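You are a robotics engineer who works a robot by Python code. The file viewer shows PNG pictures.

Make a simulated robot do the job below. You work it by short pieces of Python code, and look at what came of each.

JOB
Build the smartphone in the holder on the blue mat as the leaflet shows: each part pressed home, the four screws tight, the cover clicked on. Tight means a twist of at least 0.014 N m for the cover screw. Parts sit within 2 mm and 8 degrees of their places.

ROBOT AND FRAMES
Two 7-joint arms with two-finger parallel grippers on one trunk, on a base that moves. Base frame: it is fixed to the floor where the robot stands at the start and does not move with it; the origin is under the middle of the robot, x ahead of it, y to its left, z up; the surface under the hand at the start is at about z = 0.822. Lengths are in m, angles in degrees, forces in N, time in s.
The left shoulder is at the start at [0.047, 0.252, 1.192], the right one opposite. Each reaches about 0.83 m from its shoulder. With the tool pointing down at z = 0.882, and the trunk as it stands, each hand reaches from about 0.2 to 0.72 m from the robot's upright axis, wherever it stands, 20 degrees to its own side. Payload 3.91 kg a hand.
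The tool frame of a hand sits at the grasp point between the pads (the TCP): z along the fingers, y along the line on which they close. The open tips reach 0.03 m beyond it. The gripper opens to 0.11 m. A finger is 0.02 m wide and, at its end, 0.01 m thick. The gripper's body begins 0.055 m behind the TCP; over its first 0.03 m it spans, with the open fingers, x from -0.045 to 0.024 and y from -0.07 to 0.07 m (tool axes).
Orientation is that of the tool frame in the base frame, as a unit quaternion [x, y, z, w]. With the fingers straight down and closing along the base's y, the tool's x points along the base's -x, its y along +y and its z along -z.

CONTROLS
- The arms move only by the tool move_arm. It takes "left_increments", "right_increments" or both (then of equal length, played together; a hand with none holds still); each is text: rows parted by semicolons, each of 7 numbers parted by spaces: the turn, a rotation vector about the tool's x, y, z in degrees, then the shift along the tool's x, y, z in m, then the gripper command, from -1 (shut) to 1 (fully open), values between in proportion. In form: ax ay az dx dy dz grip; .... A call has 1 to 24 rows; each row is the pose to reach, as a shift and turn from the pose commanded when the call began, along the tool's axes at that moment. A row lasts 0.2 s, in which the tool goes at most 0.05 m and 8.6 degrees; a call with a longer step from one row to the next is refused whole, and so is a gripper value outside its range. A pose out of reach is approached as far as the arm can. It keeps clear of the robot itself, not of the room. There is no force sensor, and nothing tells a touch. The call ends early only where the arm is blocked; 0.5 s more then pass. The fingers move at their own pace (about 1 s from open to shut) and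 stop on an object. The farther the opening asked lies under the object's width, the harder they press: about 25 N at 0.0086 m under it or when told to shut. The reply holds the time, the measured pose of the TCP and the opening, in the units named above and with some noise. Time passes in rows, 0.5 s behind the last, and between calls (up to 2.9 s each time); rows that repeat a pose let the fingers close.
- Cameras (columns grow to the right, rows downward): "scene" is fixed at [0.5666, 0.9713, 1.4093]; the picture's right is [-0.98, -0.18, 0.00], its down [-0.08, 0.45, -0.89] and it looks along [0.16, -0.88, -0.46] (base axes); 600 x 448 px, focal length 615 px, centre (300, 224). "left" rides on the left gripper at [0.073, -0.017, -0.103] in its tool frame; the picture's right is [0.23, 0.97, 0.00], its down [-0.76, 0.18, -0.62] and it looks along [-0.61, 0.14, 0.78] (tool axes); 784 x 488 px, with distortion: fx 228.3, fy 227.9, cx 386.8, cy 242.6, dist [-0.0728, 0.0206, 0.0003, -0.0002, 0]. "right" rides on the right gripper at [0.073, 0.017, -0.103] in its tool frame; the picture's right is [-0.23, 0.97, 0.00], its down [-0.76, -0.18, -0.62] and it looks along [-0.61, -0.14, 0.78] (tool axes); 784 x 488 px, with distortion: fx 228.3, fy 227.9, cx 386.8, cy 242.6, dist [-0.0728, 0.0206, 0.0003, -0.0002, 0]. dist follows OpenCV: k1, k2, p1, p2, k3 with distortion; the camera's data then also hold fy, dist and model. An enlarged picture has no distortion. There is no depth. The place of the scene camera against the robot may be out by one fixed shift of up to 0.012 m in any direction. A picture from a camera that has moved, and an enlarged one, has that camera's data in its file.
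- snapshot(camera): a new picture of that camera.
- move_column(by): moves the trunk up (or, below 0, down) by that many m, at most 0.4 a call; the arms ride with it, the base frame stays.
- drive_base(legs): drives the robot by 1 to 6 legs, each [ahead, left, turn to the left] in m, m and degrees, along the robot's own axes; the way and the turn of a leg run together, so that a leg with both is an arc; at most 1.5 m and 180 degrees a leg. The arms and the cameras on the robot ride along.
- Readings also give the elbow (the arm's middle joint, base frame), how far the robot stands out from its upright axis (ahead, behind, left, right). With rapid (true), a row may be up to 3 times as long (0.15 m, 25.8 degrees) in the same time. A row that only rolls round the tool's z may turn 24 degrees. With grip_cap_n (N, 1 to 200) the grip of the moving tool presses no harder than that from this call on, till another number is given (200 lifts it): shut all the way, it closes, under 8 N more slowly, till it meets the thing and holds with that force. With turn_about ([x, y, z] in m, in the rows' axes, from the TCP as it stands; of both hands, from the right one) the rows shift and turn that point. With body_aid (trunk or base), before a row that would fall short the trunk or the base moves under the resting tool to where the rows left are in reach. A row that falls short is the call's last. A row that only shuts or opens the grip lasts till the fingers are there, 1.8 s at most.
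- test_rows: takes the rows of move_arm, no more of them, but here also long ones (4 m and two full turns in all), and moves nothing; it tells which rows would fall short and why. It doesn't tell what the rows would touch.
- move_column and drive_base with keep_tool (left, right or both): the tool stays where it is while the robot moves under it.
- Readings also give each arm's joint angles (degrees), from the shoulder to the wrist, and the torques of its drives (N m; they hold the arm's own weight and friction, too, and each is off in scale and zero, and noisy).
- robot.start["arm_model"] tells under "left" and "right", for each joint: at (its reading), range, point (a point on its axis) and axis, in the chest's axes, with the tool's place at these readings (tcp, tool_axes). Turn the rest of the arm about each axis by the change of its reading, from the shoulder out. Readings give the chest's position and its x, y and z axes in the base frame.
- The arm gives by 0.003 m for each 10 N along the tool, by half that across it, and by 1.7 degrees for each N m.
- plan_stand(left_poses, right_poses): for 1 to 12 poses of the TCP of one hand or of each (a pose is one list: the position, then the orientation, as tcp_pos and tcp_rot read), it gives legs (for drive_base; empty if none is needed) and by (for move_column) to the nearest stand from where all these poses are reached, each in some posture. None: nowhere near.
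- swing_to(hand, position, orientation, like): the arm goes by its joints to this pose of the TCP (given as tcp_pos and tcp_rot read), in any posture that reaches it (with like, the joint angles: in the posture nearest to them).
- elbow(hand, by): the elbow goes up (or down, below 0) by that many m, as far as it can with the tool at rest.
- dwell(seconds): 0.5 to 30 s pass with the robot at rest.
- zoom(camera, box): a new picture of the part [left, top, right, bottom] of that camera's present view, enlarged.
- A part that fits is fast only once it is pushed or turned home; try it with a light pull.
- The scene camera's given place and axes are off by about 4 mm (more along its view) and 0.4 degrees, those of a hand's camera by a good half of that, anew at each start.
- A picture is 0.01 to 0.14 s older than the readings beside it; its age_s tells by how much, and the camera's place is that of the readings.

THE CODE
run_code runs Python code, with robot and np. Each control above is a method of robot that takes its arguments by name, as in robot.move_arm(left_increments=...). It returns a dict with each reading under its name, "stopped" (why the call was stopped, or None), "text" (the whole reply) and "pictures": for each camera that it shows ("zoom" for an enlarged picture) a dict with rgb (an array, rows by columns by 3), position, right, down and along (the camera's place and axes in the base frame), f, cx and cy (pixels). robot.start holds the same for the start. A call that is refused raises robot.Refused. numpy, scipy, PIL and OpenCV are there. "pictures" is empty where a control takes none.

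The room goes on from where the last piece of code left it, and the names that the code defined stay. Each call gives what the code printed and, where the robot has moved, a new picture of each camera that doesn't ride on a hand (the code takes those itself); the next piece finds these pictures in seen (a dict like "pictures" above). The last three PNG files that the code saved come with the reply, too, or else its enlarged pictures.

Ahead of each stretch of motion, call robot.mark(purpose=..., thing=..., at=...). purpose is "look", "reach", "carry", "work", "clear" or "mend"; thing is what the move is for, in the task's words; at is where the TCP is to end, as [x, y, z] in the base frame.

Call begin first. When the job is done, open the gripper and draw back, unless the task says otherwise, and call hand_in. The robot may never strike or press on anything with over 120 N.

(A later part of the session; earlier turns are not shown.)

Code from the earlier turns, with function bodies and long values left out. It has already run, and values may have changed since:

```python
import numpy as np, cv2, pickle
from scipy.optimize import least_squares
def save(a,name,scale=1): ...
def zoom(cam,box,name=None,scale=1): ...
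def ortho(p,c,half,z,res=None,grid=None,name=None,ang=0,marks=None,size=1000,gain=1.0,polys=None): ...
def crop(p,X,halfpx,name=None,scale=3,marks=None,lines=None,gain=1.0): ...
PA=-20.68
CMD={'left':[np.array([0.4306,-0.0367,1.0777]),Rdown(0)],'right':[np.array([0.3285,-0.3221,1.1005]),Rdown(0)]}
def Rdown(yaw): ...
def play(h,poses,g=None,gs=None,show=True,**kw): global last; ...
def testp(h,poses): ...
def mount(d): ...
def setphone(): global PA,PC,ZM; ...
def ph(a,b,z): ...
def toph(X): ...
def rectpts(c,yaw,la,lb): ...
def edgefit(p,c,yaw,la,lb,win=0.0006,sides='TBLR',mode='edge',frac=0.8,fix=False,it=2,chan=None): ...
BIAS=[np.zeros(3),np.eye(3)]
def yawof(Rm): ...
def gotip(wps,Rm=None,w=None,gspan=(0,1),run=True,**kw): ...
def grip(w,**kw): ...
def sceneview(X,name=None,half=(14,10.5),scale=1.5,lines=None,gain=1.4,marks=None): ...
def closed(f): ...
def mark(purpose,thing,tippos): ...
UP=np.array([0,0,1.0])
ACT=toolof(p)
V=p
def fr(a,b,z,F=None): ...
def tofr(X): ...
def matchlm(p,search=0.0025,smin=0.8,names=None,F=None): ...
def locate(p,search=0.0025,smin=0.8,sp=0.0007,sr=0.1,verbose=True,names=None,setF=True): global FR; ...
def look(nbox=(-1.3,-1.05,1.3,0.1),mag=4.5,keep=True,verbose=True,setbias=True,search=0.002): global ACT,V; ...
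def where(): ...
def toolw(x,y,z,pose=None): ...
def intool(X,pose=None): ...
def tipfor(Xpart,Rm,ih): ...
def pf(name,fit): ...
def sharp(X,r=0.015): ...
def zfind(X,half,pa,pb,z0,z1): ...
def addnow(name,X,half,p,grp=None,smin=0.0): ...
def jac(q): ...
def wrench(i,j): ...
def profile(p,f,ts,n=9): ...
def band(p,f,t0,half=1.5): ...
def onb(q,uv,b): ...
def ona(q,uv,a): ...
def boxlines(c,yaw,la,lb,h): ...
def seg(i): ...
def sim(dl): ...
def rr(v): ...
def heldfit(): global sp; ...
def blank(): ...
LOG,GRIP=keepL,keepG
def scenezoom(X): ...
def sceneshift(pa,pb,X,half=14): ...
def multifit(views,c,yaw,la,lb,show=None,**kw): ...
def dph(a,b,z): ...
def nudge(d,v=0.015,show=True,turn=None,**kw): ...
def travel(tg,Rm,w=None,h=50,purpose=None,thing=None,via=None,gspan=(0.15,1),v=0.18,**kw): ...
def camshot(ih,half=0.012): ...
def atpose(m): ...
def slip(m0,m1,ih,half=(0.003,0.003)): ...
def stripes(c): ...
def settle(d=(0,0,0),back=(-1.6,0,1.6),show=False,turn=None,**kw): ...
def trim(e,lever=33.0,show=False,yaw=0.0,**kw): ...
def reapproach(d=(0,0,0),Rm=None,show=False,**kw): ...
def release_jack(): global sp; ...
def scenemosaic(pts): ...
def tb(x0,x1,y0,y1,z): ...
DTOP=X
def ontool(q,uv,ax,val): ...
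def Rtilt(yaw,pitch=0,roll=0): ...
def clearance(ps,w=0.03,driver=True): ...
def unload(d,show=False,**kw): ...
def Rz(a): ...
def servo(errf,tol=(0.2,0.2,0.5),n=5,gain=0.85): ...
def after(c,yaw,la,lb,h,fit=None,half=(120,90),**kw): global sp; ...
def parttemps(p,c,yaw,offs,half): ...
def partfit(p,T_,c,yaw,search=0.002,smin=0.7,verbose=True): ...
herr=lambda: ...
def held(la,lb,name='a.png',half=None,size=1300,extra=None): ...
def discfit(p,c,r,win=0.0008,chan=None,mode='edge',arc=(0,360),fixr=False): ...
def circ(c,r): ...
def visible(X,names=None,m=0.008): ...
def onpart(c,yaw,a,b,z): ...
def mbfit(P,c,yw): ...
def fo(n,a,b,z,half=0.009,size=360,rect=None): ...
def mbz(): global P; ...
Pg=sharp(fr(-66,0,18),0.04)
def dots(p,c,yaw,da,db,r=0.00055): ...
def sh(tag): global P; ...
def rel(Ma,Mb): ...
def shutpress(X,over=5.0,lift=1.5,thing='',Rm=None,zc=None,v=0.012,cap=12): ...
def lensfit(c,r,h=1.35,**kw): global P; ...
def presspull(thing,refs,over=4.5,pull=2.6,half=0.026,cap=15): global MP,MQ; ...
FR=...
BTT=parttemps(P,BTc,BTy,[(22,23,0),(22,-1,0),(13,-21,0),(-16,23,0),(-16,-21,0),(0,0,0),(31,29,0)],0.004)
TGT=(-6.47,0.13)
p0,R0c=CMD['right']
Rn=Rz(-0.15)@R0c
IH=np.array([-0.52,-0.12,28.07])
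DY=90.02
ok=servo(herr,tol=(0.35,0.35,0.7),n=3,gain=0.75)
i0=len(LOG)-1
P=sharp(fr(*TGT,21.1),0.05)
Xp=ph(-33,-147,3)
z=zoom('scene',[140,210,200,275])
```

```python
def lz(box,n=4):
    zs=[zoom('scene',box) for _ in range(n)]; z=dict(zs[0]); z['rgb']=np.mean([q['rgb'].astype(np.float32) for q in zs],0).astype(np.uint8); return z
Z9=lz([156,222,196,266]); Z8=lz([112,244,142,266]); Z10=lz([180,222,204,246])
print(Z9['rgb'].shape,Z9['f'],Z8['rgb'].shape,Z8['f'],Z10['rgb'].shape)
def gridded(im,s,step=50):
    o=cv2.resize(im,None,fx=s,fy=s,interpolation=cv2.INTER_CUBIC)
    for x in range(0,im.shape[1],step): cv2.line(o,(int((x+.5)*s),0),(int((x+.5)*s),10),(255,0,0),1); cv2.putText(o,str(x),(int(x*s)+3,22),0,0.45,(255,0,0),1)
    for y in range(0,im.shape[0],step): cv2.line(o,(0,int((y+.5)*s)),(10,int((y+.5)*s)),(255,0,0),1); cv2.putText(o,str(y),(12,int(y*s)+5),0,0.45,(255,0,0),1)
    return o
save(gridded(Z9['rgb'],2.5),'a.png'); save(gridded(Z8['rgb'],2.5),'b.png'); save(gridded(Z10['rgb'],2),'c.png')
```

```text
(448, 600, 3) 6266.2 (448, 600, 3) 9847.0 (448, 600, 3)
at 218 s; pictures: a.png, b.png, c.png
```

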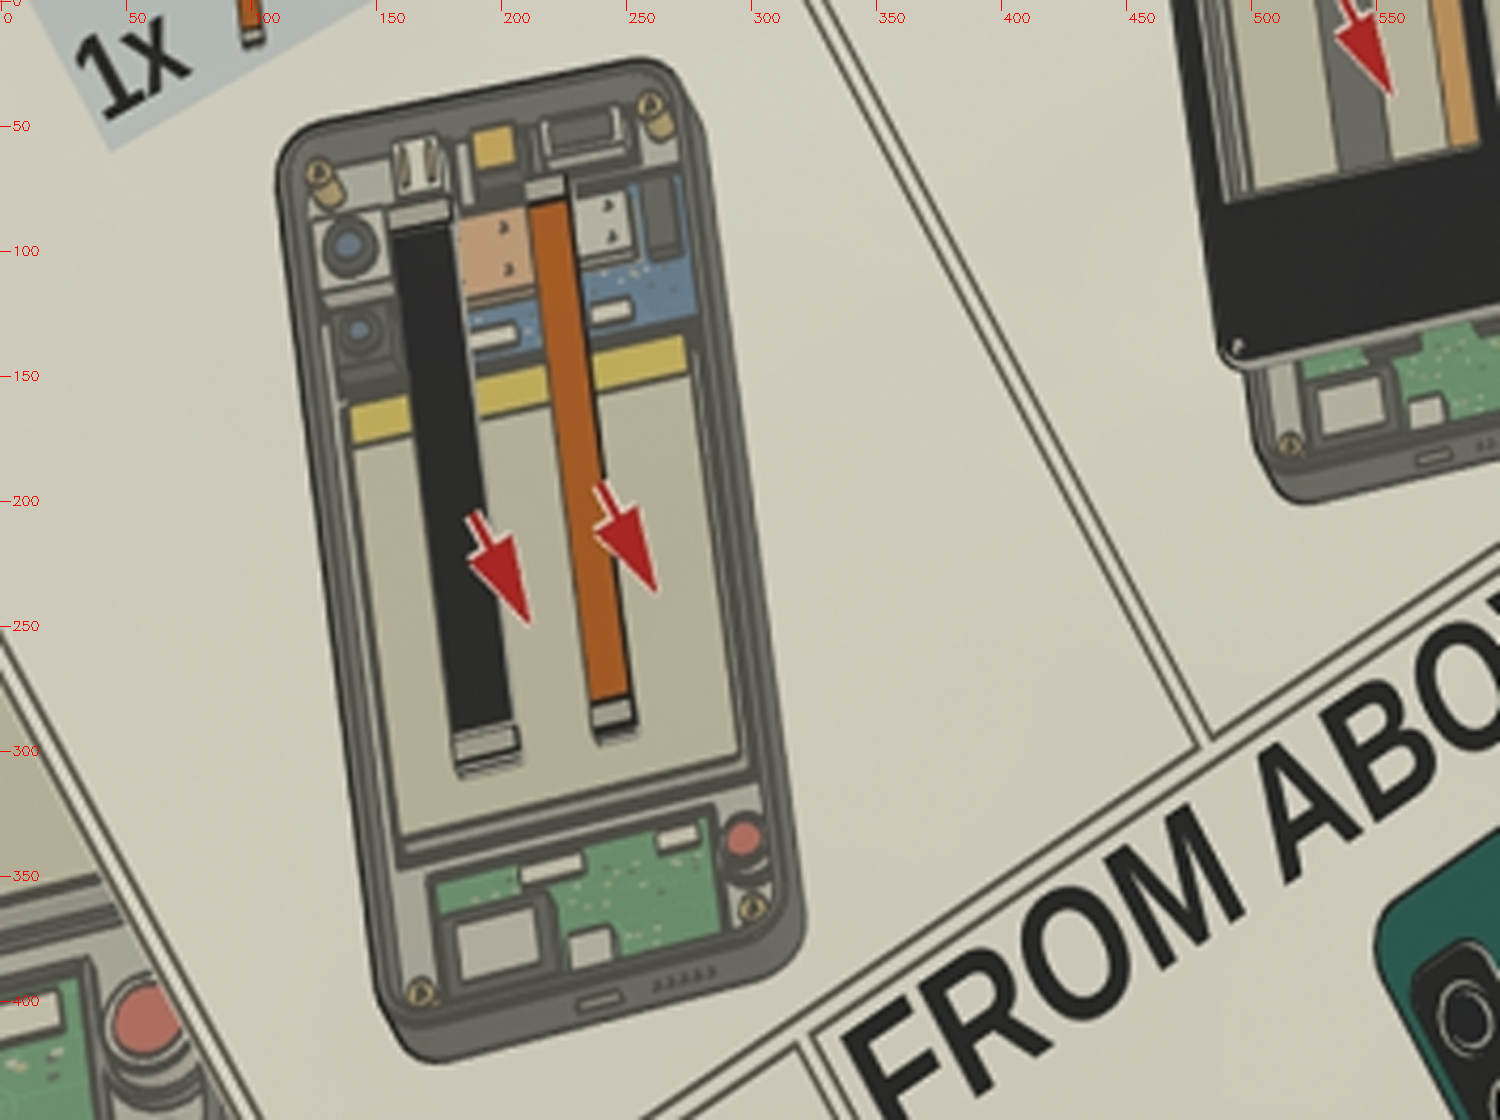

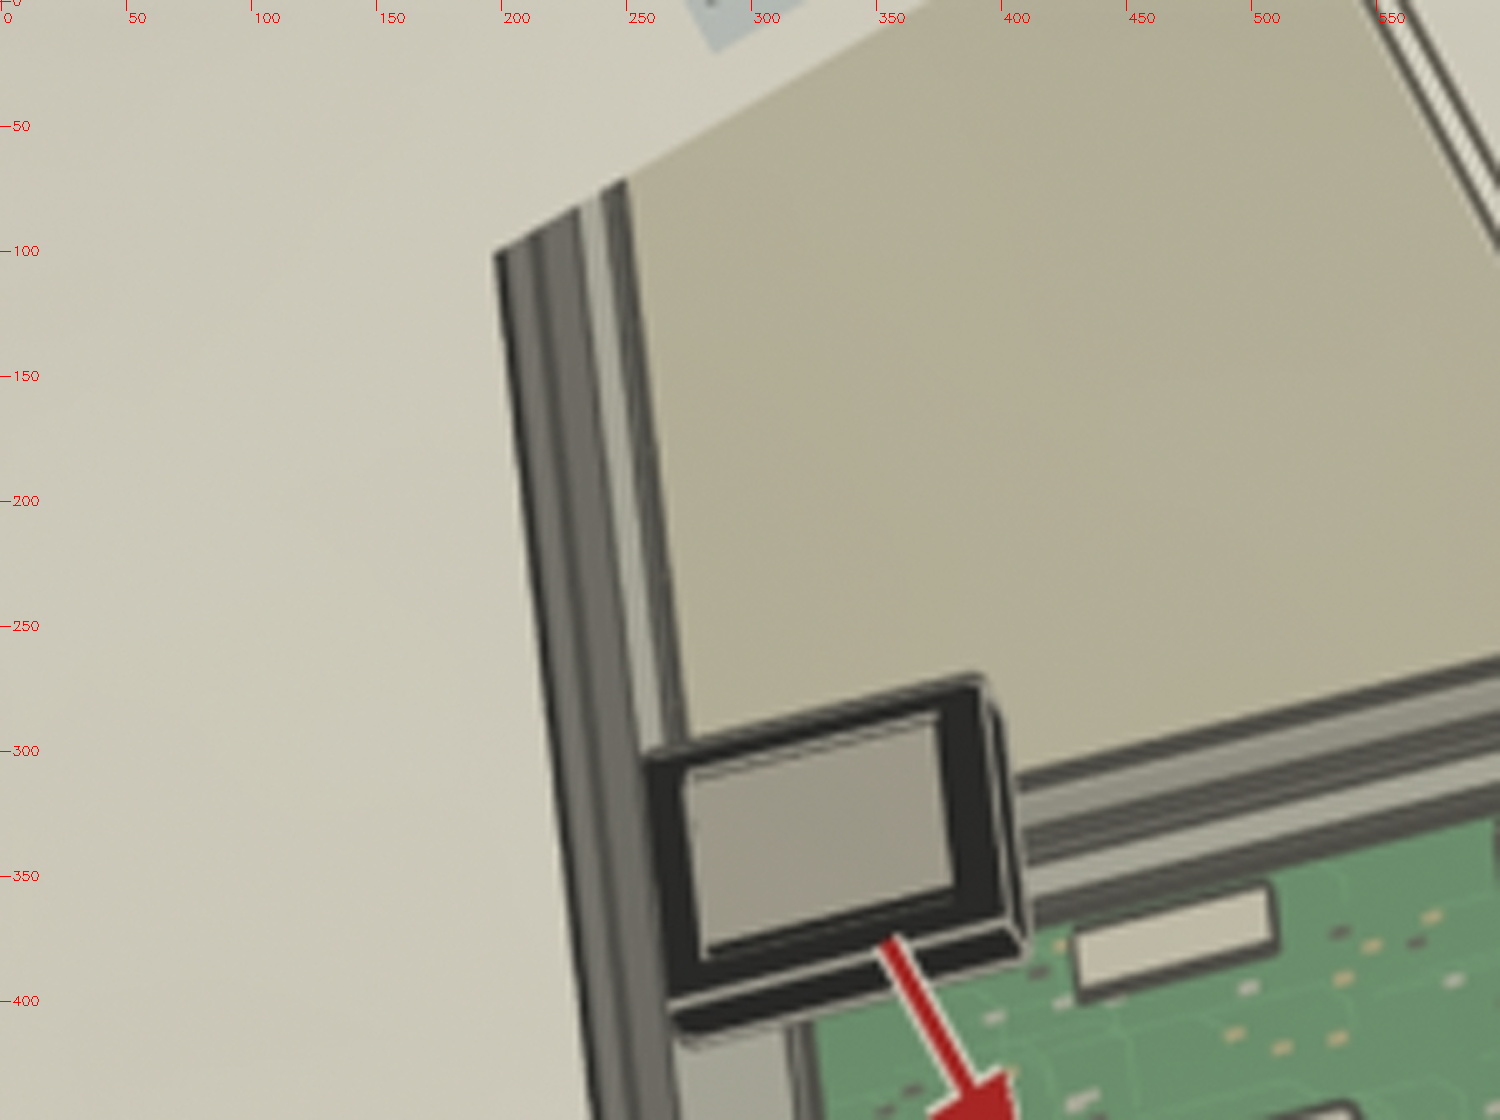

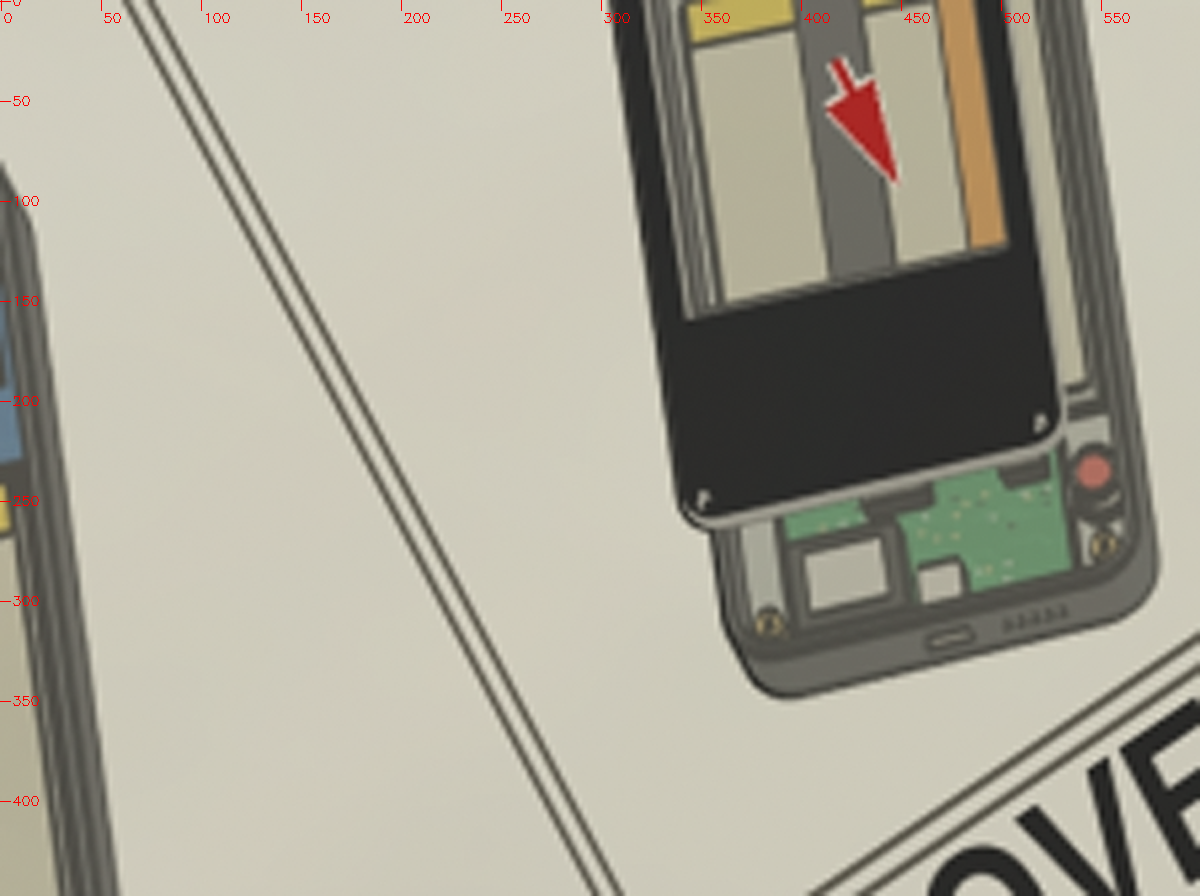

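```python
def blob(im,u,v,tol=22):
    b=cv2.GaussianBlur(cv2.resize(im,None,fx=4,fy=4,interpolation=cv2.INTER_CUBIC),(0,0),1.5).astype(np.float32); U,Vv=int(u*4+1.5),int(v*4+1.5)
    m=(np.linalg.norm(b-b[Vv,U],axis=2)<tol*2).astype(np.uint8); n,lab=cv2.connectedComponents(m); ys,xs=np.nonzero(lab==lab[Vv,U])
    return np.array([(xs.mean()-1.5)/4,(ys.mean()-1.5)/4]),len(xs)/16
def lmodel(F):
    X=np.array([f[0] for f in F],float); U=np.array([f[1] for f in F],float); X0=X.mean(0)
    def pr(x,X): Y=(np.atleast_2d(X)-X0); return (Y@x[:6].reshape(3,2)+x[6:8])/(1+Y[:,:2]@x[8:10]*1e-3)[:,None]
    s=least_squares(lambda x: np.r_[(pr(x,X)-U).ravel(),x[8:10]*0.3],np.r_[np.zeros(6),U.mean(0),0,0]); print('res px',(pr(s.x,X)-U).round(1).tolist(),'z dir',s.x[4:6].round(2),'a dir',s.x[:2].round(2),'b dir',s.x[2:4].round(2))
    inv=lambda u,z: least_squares(lambda y: pr(s.x,np.r_[y,z])[0]-u,[0,0]).x
    return (lambda X: pr(s.x,X)),inv
# real places of the green board's connectors and the speaker's face
for nm,(a,b,la,lb) in dict(W1g=(-57.6,6.3,4,12),W2g=(-57.6,-17.7,4,8)).items():
    FRk=FR.copy(); FR=Pg['FR'].copy(); pf(nm,edgefit(Pg,fr(a,b,18.8),PA,la/1e3,lb/1e3,chan=[1,0,0],win=0.0009)); FR=FRk
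SF=multifit(['R0','R1','R47','R48'],ph(-33,-147,3.5),PA+23,0.015,0.0112,win=0.0012)
im=Z9['rgb']; s=2.5
F9=[((76.4,31.5,22.4),np.array([319,174])/s-.3),((76.4,-31.5,22.4),np.array([650,104])/s-.3),((-76.4,31.5,22.4),np.array([420,992])/s-.3),((-76.4,-31.5,22.4),np.array([752,908])/s-.3)]
for X,u in (((-62,-31,20.85),(743,838)),((61.5,27.5,23.1),(349,245)),((45.5,27.5,23.05),(359,330)),((75,-1,21.6),(494,147)),((-57.5,-18,18.8),(678,838)),((-57.5,6,18.8),(552,867)),((42.5,-18,18.8),(612,311))):
    c,n=blob(im,u[0]/s,u[1]/s); print(X,(c*s).round(1),round(n)); F9.append((X,c))
pr9,inv9=lmodel(F9)
c,n=blob(im,497/s,946/s); print('speaker',c*s,n,[inv9(c,z).round(2) for z in (21.2,21.7)])
for u in ((529,623),(657,592)): print('arrow tip',[inv9(np.array(u)/s-.3,z).round(2) for z in (18.8,20.3,21.5)])
Z8=lz([112,252,146,277.4]); save(gridded(Z8['rgb'],2.5),'b.png')
```

```text
W1g fr [-57.19   6.31  18.8 ] yaw-PA -0.01 size 4.06 x 12.03 res 0.004
W2g fr [-57.19 -17.71  18.8 ] yaw-PA 0.00 size 4.05 x 8.04 res 0.003
ph [ -33.28 -146.85    3.8 ] yaw-PA [22.94 22.91 22.98 22.96] size 15.11 x 11.16 miss [0.03 0.04 0.01 0.  ]
(-62, -31, 20.85) [742.6 837.4] 122
(61.5, 27.5, 23.1) [347.2 243.8] 78
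(45.5, 27.5, 23.05) [357.7 328.9] 39
(75, -1, 21.6) [492.6 146.1] 192
(-57.5, -18, 18.8) [676.4 835.6] 63
(-57.5, 6, 18.8) [550.4 867.3] 100
(42.5, -18, 18.8) [609.5 310.5] 58
res px [[-0.2, -0.4], [-0.1, 0.2], [-0.1, -0.3], [0.0, -0.1], [-0.0, -0.2], [0.1, 0.2], [0.1, 0.3], [0.1, 0.3], [0.0, 0.5], [-0.0, 0.3], [0.0, -0.7]] z dir [-0.89 -1.43] a dir [-0.25 -2.11] b dir [-2.17  0.42]
speaker [496.4989 942.633 ] 600.875 [array([-70.37,  16.77]), array([-70.75,  16.61])]
arrow tip [array([-11.81,   4.41]), array([-12.93,   3.91]), array([-13.83,   3.52])]
arrow tip [array([-11.59, -20.04]), array([-12.72, -20.54]), array([-13.62, -20.93])]
at 218 s; pictures: b.png
```

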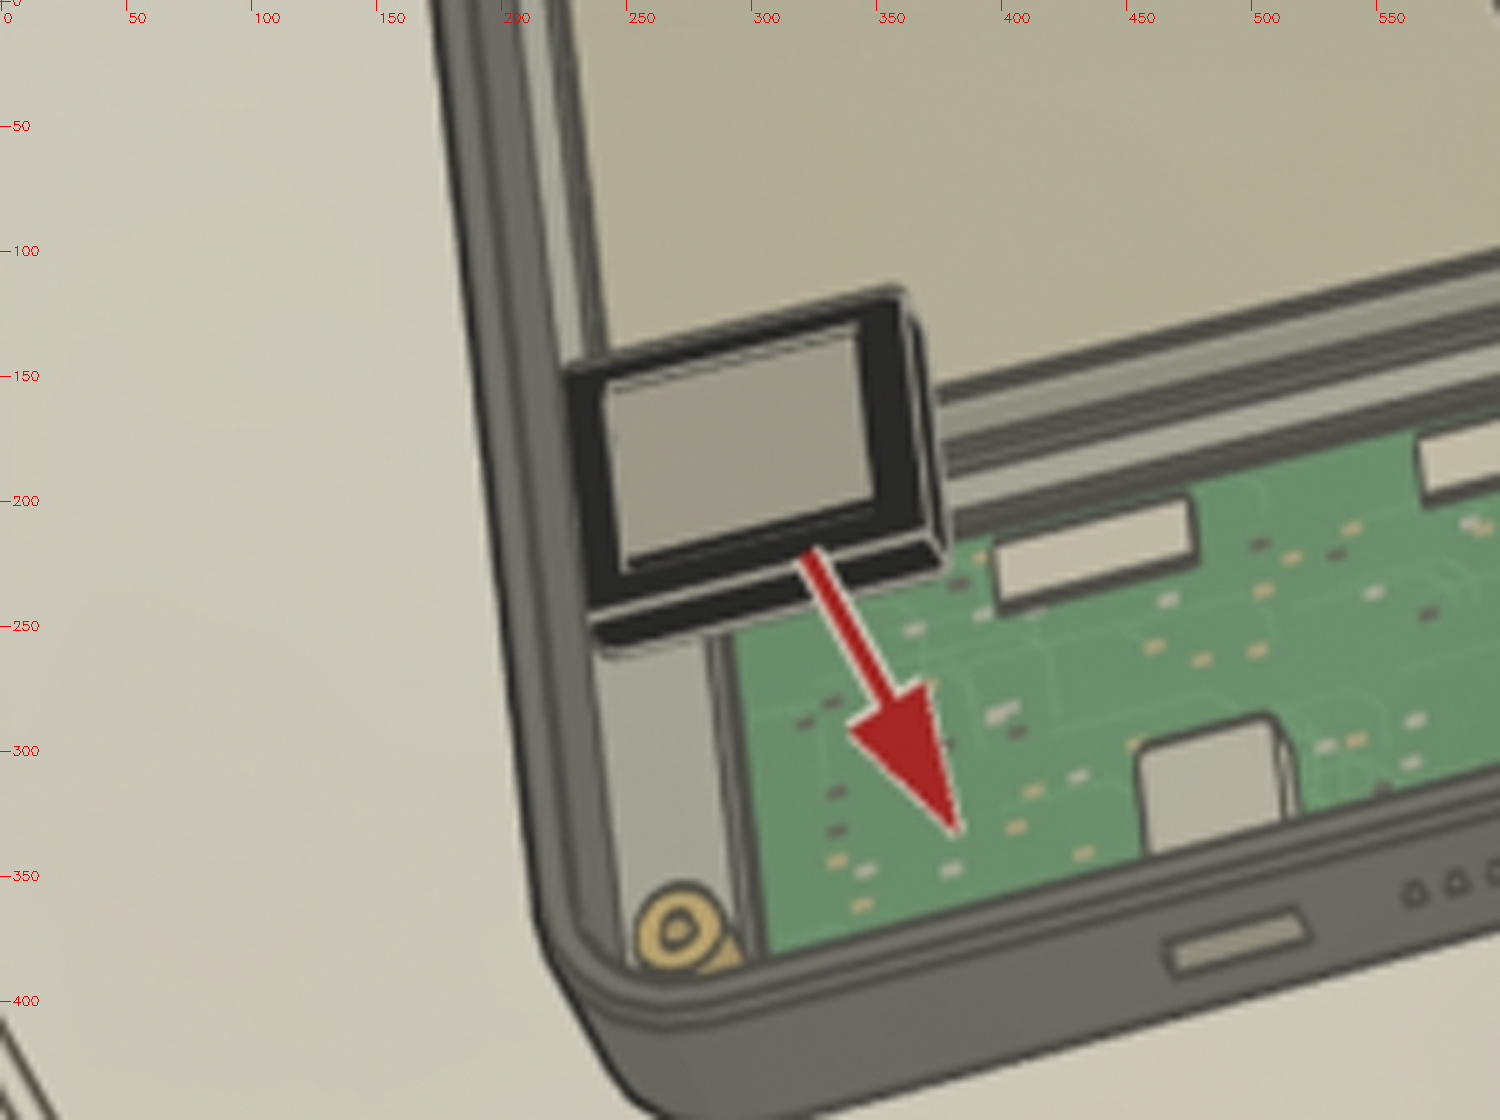

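```python
SPc=SF[0].copy(); SPy=SF[1]   # long axis
Rm=Rdown(SPy-180); BIAS[0]=np.array([0.0,-0.0003,-0.0005])
tg=tipfor(SPc,Rm,[0,0,28.0]); print(toph(tg)); mark('reach','loudspeaker',tg)
ps,gs=travel(tg,Rm,h=48,run=False); print(len(ps),clearance(ps,0.025),testp('right',ps))
unload(0.006)
travel(tg+UP*0.016,Rm,w=0.025,h=48,gspan=(0.3,1)); look(); print(intool(DTOP).round(1))
save(cv2.resize(V['rgb'],None,fx=0.6,fy=0.6),'b.png')
P=sharp(SPc,0.018); g=edgefit(P,SPc,SPy,0.0151,0.0112,win=0.0007); print(toph(g[0]).round(2),g[1]-PA,g[2:])
z=zoom('scene',[455,95,555,170]); save(cv2.resize(z['rgb'],None,fx=2,fy=2,interpolation=cv2.INTER_CUBIC),'c.png')
sceneview(fr(-35,15,20),'a.png',half=(16,10),scale=1.5,lines=[closed(rectpts(fr(-6.47,0.13,21.1),PA+FR[2],0.082,0.066)),closed(rectpts(fr(-66.5,2.4,18.15),PA+FR[2],0.026,0.052))]);
```

```text
[ -33.28   -146.8472    1.7999]
15 (np.float64(16.7), 14, 4) every row is in reach
t 222.5 tcp [ 0.3346 -0.3277  0.8708] -cmd mm [ 0.1 -0.   1.7] rot err [-0.16 -0.08 -0.02] w 0.0249 q [60.1, 95.3, -68.6, 126.9, -105.2, 64.3, 34.0] elb [0.0954, -0.4654, 1.1998] chest [0.0692, 0.1211, 1.1978]
located on 22 of 22 (2 frame) median 0.03 shift [-0.1  0.9 -1.6] turn [-0.09  0.03  0.03] FR [ 0.37  0.31 -0.  ]
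R168 tip(frame) [ -33.23 -146.85   18.71] yaw-PA -157.20 tilt [ 0.05 -0.1 ] act-cmd mm [ 0.44 -0.18  0.41]
[ 68.   37.3 -62.2]
[ -33.35 -146.87    3.8 ] 22.96155170915066 (np.float64(0.01504002103050179), np.float64(0.011051305847735744), np.float64(1.3219084404360315e-05))
at 223 s; pictures: scene, b.png, c.png, a.png
```

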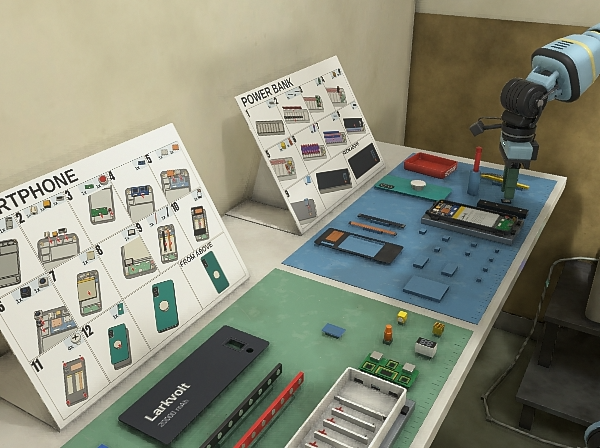

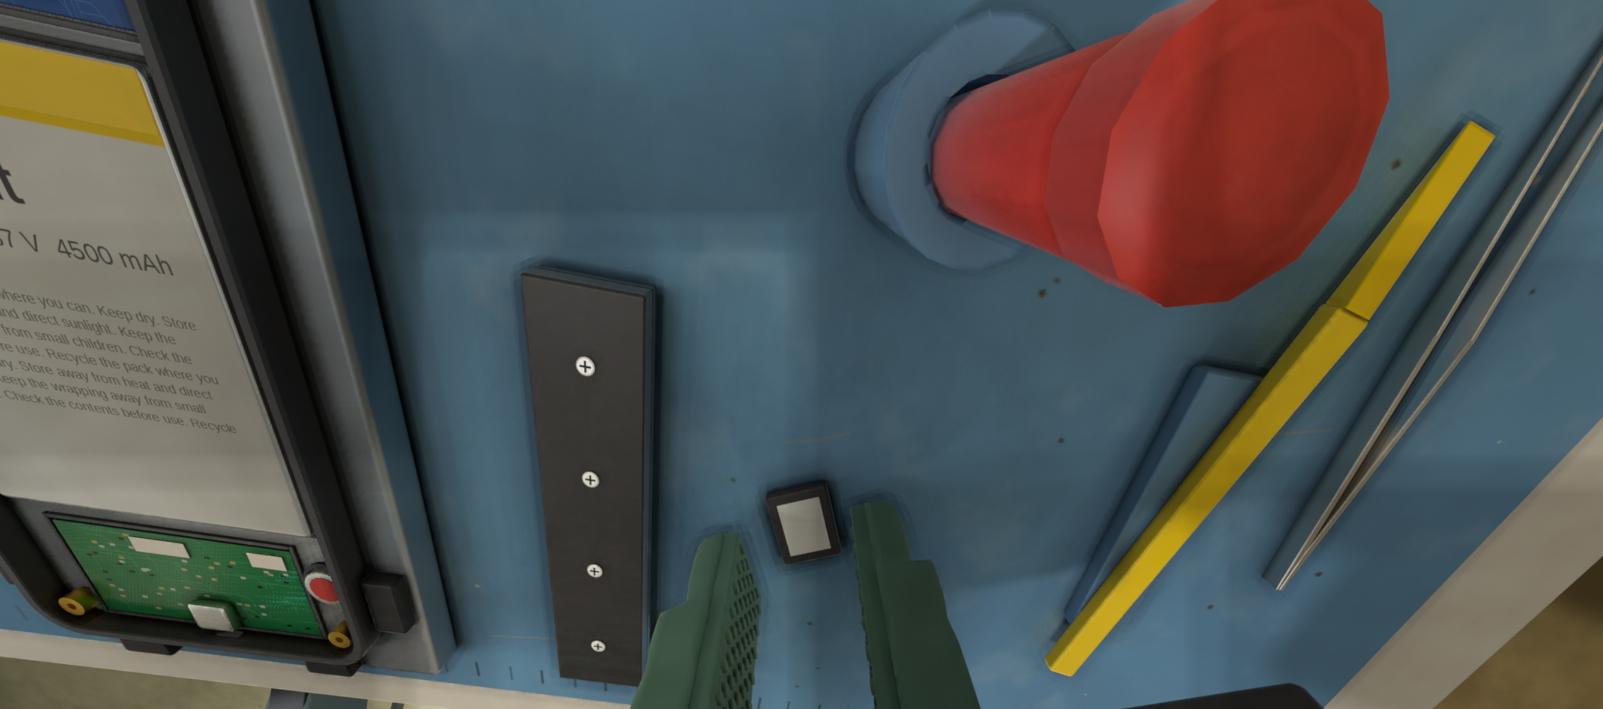

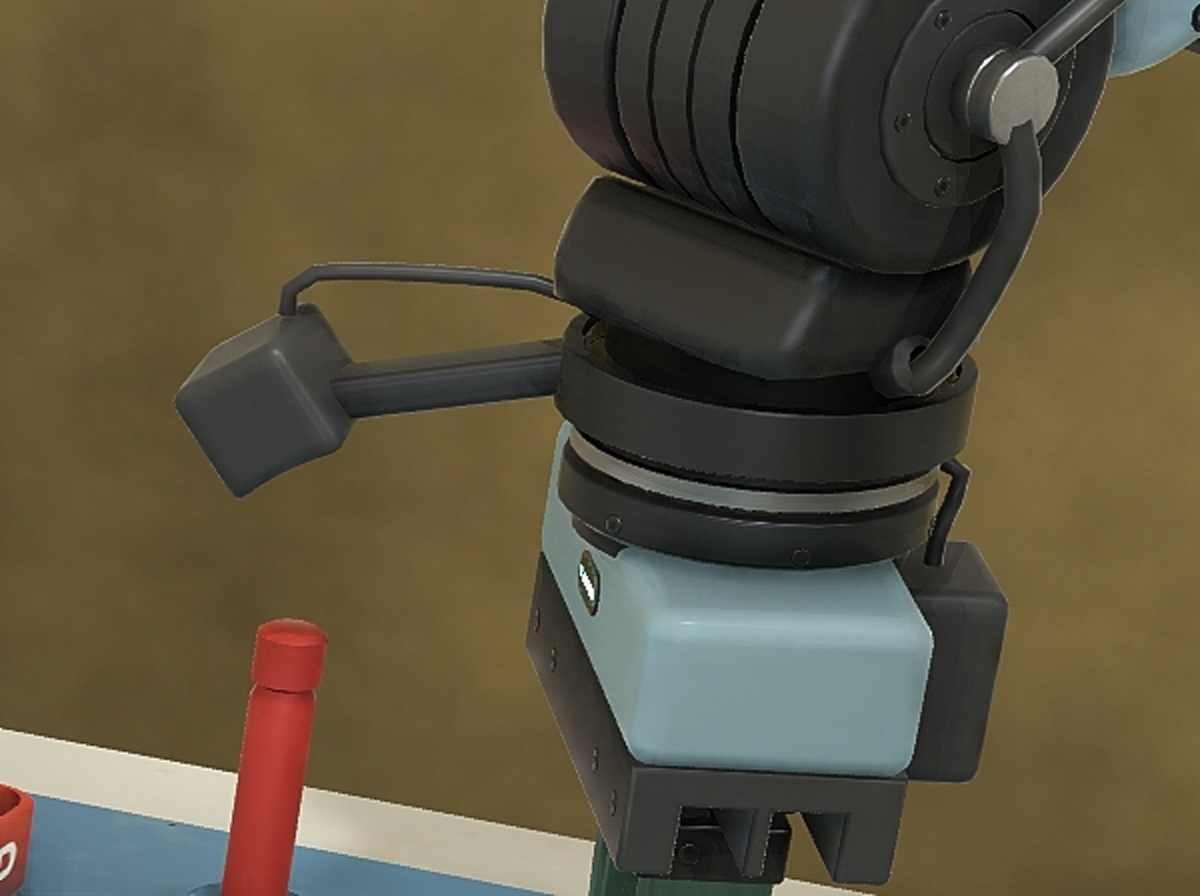

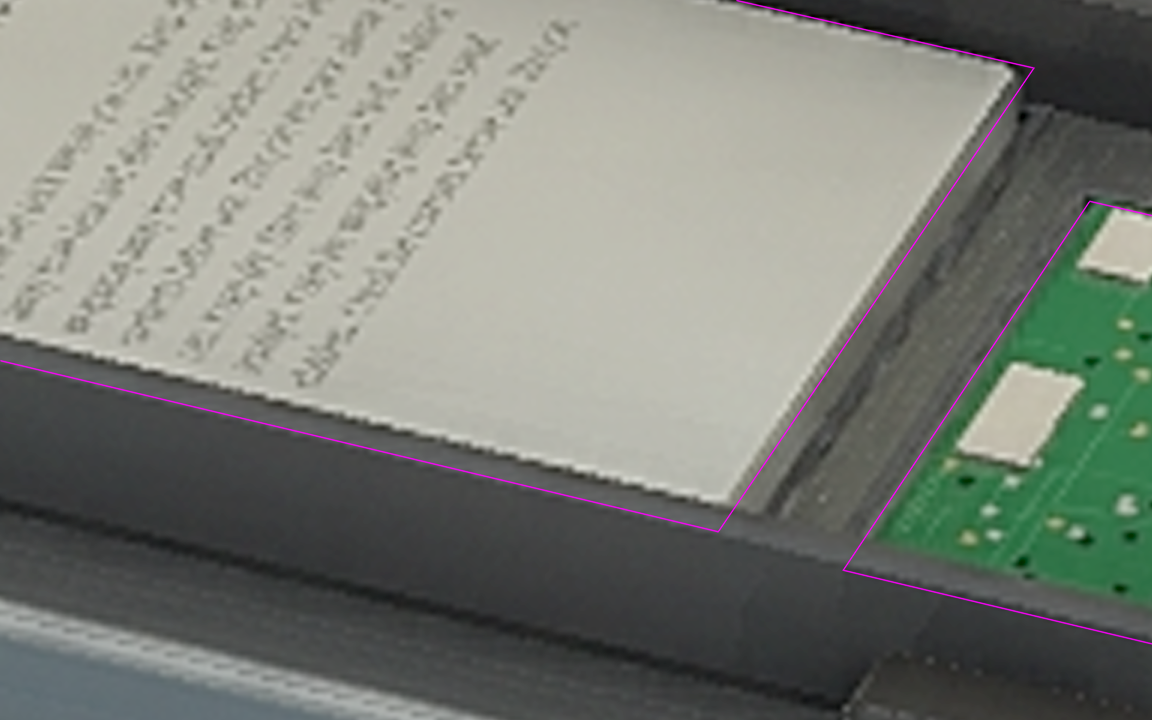

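```python
PSCR=[sharp(ph(-25*k,-95,12.9),0.008) for k in range(4)]
save(np.hstack([ortho(p,ph(-25*k,-95,12.9),0.005,ZM+0.0129,size=400,ang=PA) for k,p in enumerate(PSCR)]),'b.png')
SPc=g[0]; Rm=Rdown(g[1]-180)
gotip([tipfor(SPc,Rm,[0,0,28.1])],Rm,v=0.05,acc=0.1); look(); print(intool(SPc).round(2))
if intool(SPc)[2]>28.4: nudge(UP*(28.2-intool(SPc)[2])/1000); look()
if 27.0<intool(SPc)[2]<28.45:
    grip(None,grip_cap_n=6); look()
    q=intool(SPc); c=toolw(q[0],0,q[2]); P=sharp(c,0.018); g=edgefit(P,c,yawof(ACT[1]),0.01504,0.01105,win=0.0007); IH=intool(g[0]); DY=g[1]-yawof(ACT[1])+90; print(IH.round(2),DY,g[2:])
    crop(P,c,(170,130),'a.png',scale=3,lines=boxlines(g[0]-UP*0.0003,g[1],0.021,0.016,0.0035),gain=1.5)
```

```text
t 223.8 tcp [ 0.3337 -0.3269  0.8512] -cmd mm [-0.3  0.9 -1.1] rot err [-0.11 -0.18 -0.19] w 0.0249 q [58.5, 93.7, -69.8, 125.5, -107.5, 62.4, 34.6] elb [0.1024, -0.4651, 1.1931] chest [0.0692, 0.1211, 1.1978]
located on 11 of 11 (0 frame) median 0.04 shift [-0.3 -0.2 -0.3] turn [ 0.   -0.06 -0.03] FR [ 0.37  0.31 -0.  ]
R169 tip(frame) [ -33.78 -147.07    0.83] yaw-PA -157.15 tilt [ 0.01 -0.08] act-cmd mm [ 0.39 -0.06 -0.65]
[ 0.02  0.13 27.03]
t 225.0 tcp [ 0.3337 -0.3269  0.8511] -cmd mm [-0.3  0.9 -1.2] rot err [-0.11 -0.18 -0.19] w 0.0155 q [58.5, 93.7, -69.8, 125.5, -107.5, 62.4, 34.6] elb [0.1024, -0.4651, 1.1931] chest [0.0692, 0.1211, 1.1978]
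located on 12 of 12 (0 frame) median 0.03 shift [-0.3 -0.2 -0.3] turn [ 0.01 -0.04 -0.03] FR [ 0.37  0.31 -0.  ]
R170 tip(frame) [ -33.79 -147.07    0.77] yaw-PA -157.15 tilt [ 0.02 -0.06] act-cmd mm [ 0.38 -0.06 -0.71]
[-0.27 -0.14 26.97] 89.9538766633377 (np.float64(0.015099650471845697), np.float64(0.011081716147908741), np.float64(0.001885929307329521))
at 225 s; pictures: scene, b.png, a.png
```

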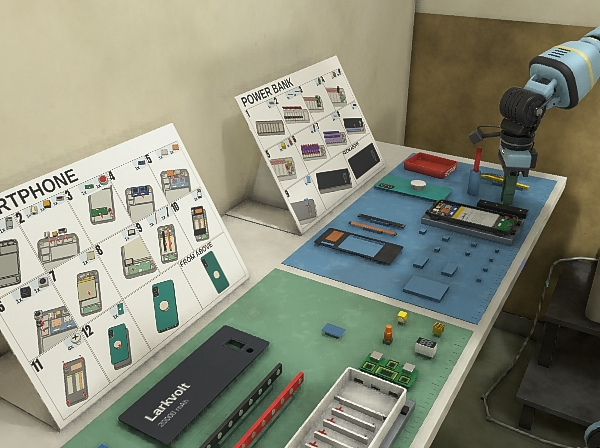

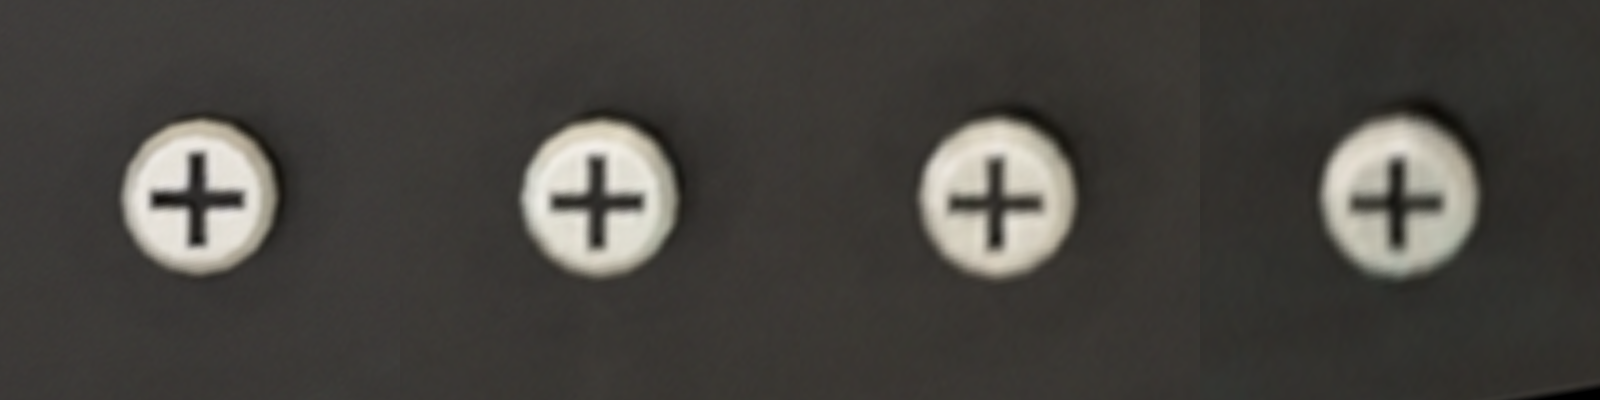

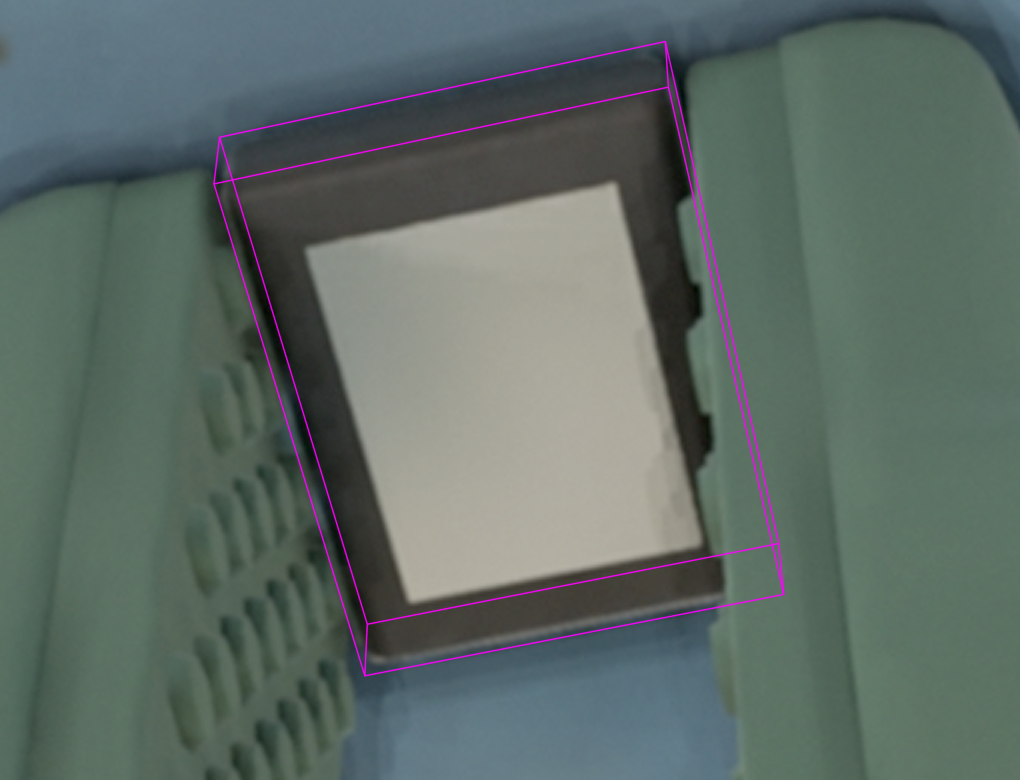

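```python
TGT=(-70.9,16.75); ZT=25.5+30-IH[2]
Rm=Rdown(PA+90-DY-90+0) if False else Rdown(PA-90-(DY-90))
BIAS[0]=np.array([0.0003,0.0003,-0.0003])
tg=tipfor(fr(*TGT,ZT+0.8),Rm,IH)
ps,gs=travel(tg,Rm,h=48,run=False,rspan=(0.2,0.88)); cl=clearance(ps,0.016); print(cl,yawof(Rm)-PA)
mark('carry','loudspeaker',tipfor(fr(*TGT,ZT),Rm,IH))
travel(tg,Rm,h=48,rspan=(0.2,0.88)); look()
def spfit(c):
    global P
    P=sharp(c,0.022); g=edgefit(P,c,PA+90,0.01504,0.01105,win=0.0009); print('face fr',tofr(g[0]).round(2),'yaw %.2f'%(g[1]-PA-90-FR[2]),'size %.2f %.2f'%(g[2]*1e3,g[3]*1e3),'in hand',intool(g[0]).round(2)); return g
spfit(toolw(*IH)); print(herr().round(2))
crop(P,toolw(*IH),(200,150),'a.png',scale=2.5,lines=[closed(rectpts(fr(*TGT,18.15),PA+FR[2],0.016,0.021))],gain=1.4);
```

```text
(np.float64(18.5), 0, 4) -89.9538766633377
t 228.7 tcp [ 0.3582 -0.1613  0.8788] -cmd mm [0.6 0.3 1.4] rot err [-0.03  0.19 -0.07] w 0.0155 q [65.9, 67.5, -67.6, 135.3, -114.7, 87.7, -4.2] elb [0.2066, -0.428, 1.0946] chest [0.0693, 0.1201, 1.2009]
located on 16 of 19 (7 frame) median 0.05 shift [-0.7  0.8 -0.5] turn [0.   0.01 0.01] FR [ 0.35  0.2  -0.05]
R171 tip(frame) [-70.27  17.39  27.13] yaw-PA -90.09 tilt [0.11 0.36] act-cmd mm [1.05 0.37 0.52]
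face fr [-70.41  17.16  30.15] yaw -0.06 size 15.21 11.10 in hand [-0.23 -0.16 26.97]
[-0.51 -0.37 -1.63]
at 229 s; pictures: scene, a.png
```

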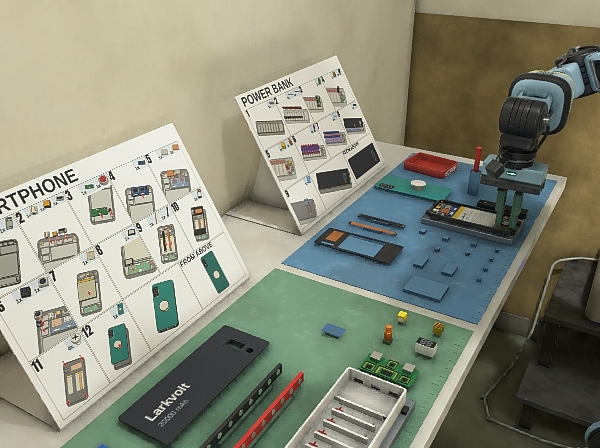

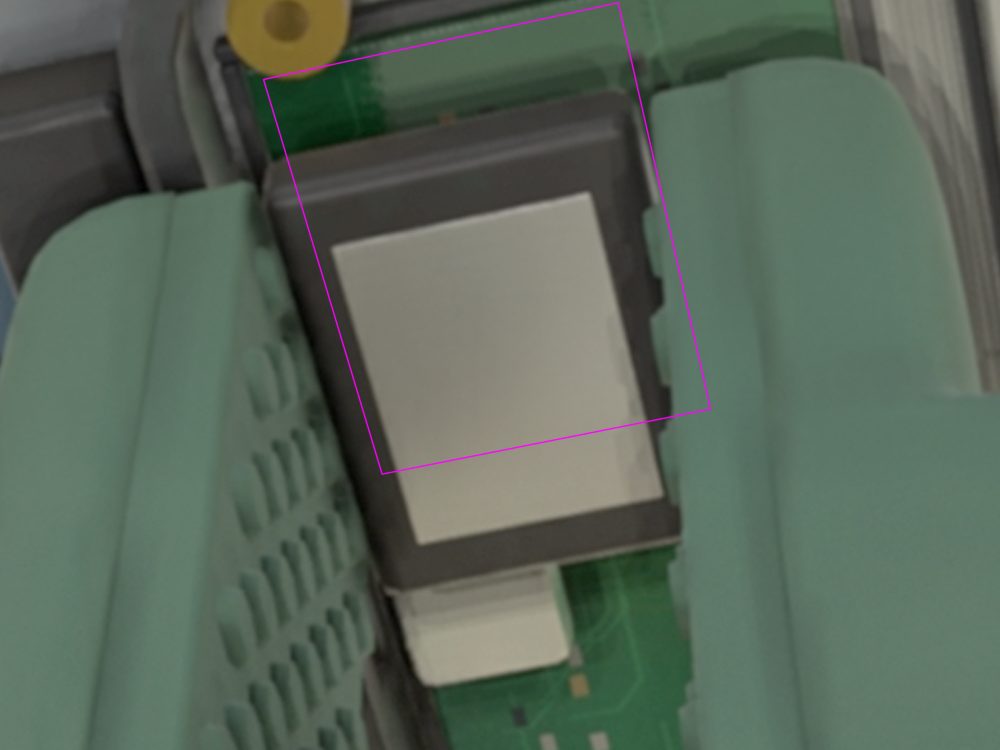

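```python
ZT=28.6
ok=servo(herr,tol=(0.4,0.4,0.7),n=3,gain=0.8); where(); print(ok)
if ok:
    grip(0.019); look()
    for z in (21.95,23.0): spfit(fr(*TGT,z))
    crop(P,fr(*TGT,22),(200,150),'a.png',scale=2.5,lines=[closed(rectpts(fr(*TGT,18.15),PA+FR[2],0.016,0.021))],gain=1.4)
    sceneview(fr(-68,15,20),'b.png',half=(11,7),scale=2.4,lines=[closed(rectpts(fr(*TGT,21.95),PA+FR[2],0.011,0.015))]);
else: blank()
```

```text
err [-0.51 -0.37 -1.55] bias [1.05 0.37 0.52] FR [ 0.35  0.2  -0.05]
  err [ 0.1   0.6  -0.02] bias [ 0.58 -0.15  0.24] FR [ 0.32  0.23 -0.06]
  err [0.11 0.64 0.17] bias [ 0.4  -0.64  0.05] FR [ 0.34  0.2  -0.07]
  err [ 0.57 -0.21  0.22] bias [ 0.11 -0.15 -0.  ] FR [ 0.35  0.26 -0.04]
R174 tip(frame) [-71.34  17.23  25.35] yaw-PA -90.11 tilt [0.1  0.29] act-cmd mm [ 0.11 -0.15 -0.  ]
False
at 230 s; pictures: scene, none.png
```

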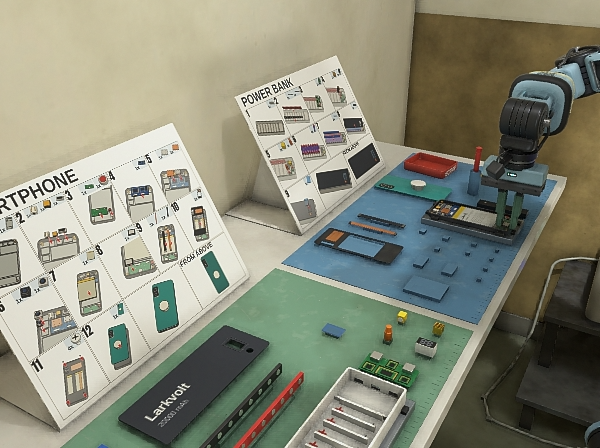

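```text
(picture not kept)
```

```python
nudge(dph(0.5,0,0.2),show=False); look(); e=herr(); print(e.round(2))
if np.hypot(e[0],e[1])<0.75:
    grip(0.019); look()
    for z in (21.95,23.0): spfit(fr(*TGT,z))
    crop(P,fr(*TGT,22),(200,150),'a.png',scale=2.5,lines=[closed(rectpts(fr(*TGT,18.15),PA+FR[2],0.016,0.021))],gain=1.4)
    sceneview(fr(-68,15,20),'b.png',half=(11,7),scale=2.4,lines=[closed(rectpts(fr(*TGT,21.95),PA+FR[2],0.011,0.015))]);
else: blank()
```

```text
located on 15 of 17 (6 frame) median 0.06 shift [ 0.1  0.5 -1.4] turn [ 0.02  0.   -0.07] FR [ 0.39  0.33 -0.01]
R175 tip(frame) [-70.5   17.77  25.33] yaw-PA -90.08 tilt [0.09 0.34] act-cmd mm [ 0.68  0.26 -0.22]
[-0.28 -0.75  0.24]
at 231 s; pictures: scene, none.png
```

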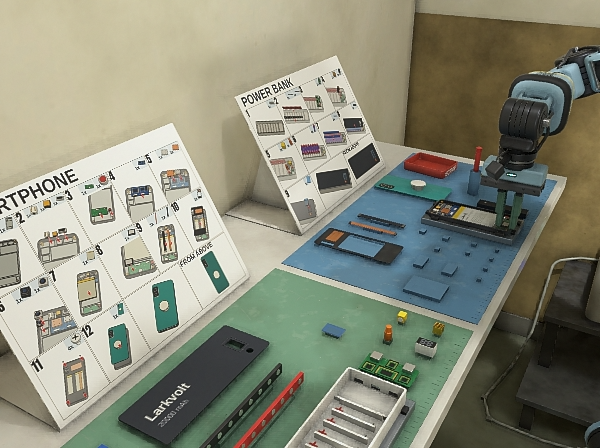

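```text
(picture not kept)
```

```python
nudge(dph(0,-0.6,0.15),show=False); look(); e=herr(); print(e.round(2))
if np.hypot(e[0],e[1])<0.85:
    grip(0.019); look()
    for z in (21.95,23.0): spfit(fr(*TGT,z))
    crop(P,fr(*TGT,22),(200,150),'a.png',scale=2.5,lines=[closed(rectpts(fr(*TGT,18.15),PA+FR[2],0.016,0.021))],gain=1.4)
    sceneview(fr(-68,15,20),'b.png',half=(11,7),scale=2.4,lines=[closed(rectpts(fr(*TGT,21.95),PA+FR[2],0.011,0.015))]);
else: blank()
```

```text
located on 15 of 18 (7 frame) median 0.07 shift [ 0.9 -0.1 -0.5] turn [ 0.02 -0.04 -0.13] FR [ 0.31  0.18 -0.06]
R176 tip(frame) [-69.95  17.05  25.43] yaw-PA -90.14 tilt [0.06 0.31] act-cmd mm [ 1.04 -0.09 -0.28]
[-0.82 -0.03  0.14]
t 231.8 tcp [ 0.3593 -0.1627  0.877 ] -cmd mm [ 1.6 -1.2  0.5] rot err [-0.03  0.19 -0.07] w 0.0185 q [65.6, 67.5, -67.6, 135.1, -115.0, 87.5, -4.3] elb [0.2072, -0.4292, 1.0948] chest [0.0692, 0.1201, 1.2009]
located on 18 of 19 (8 frame) median 0.06 shift [ 0.9 -0.2 -0.4] turn [ 0.05 -0.04 -0.16] FR [ 0.26  0.15 -0.09]
R177 tip(frame) [-69.94  16.98  25.41] yaw-PA -90.16 tilt [0.1  0.32] act-cmd mm [ 1.   -0.17 -0.3 ]
face fr [-71.48  17.18  21.95] yaw -0.08 size 15.01 11.16 in hand [ 0.2  -1.52 33.46]
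face fr [-71.33  16.11  23.  ] yaw -0.12 size 15.19 11.07 in hand [-0.87 -1.37 32.41]
at 232 s; pictures: scene, a.png, b.png
```

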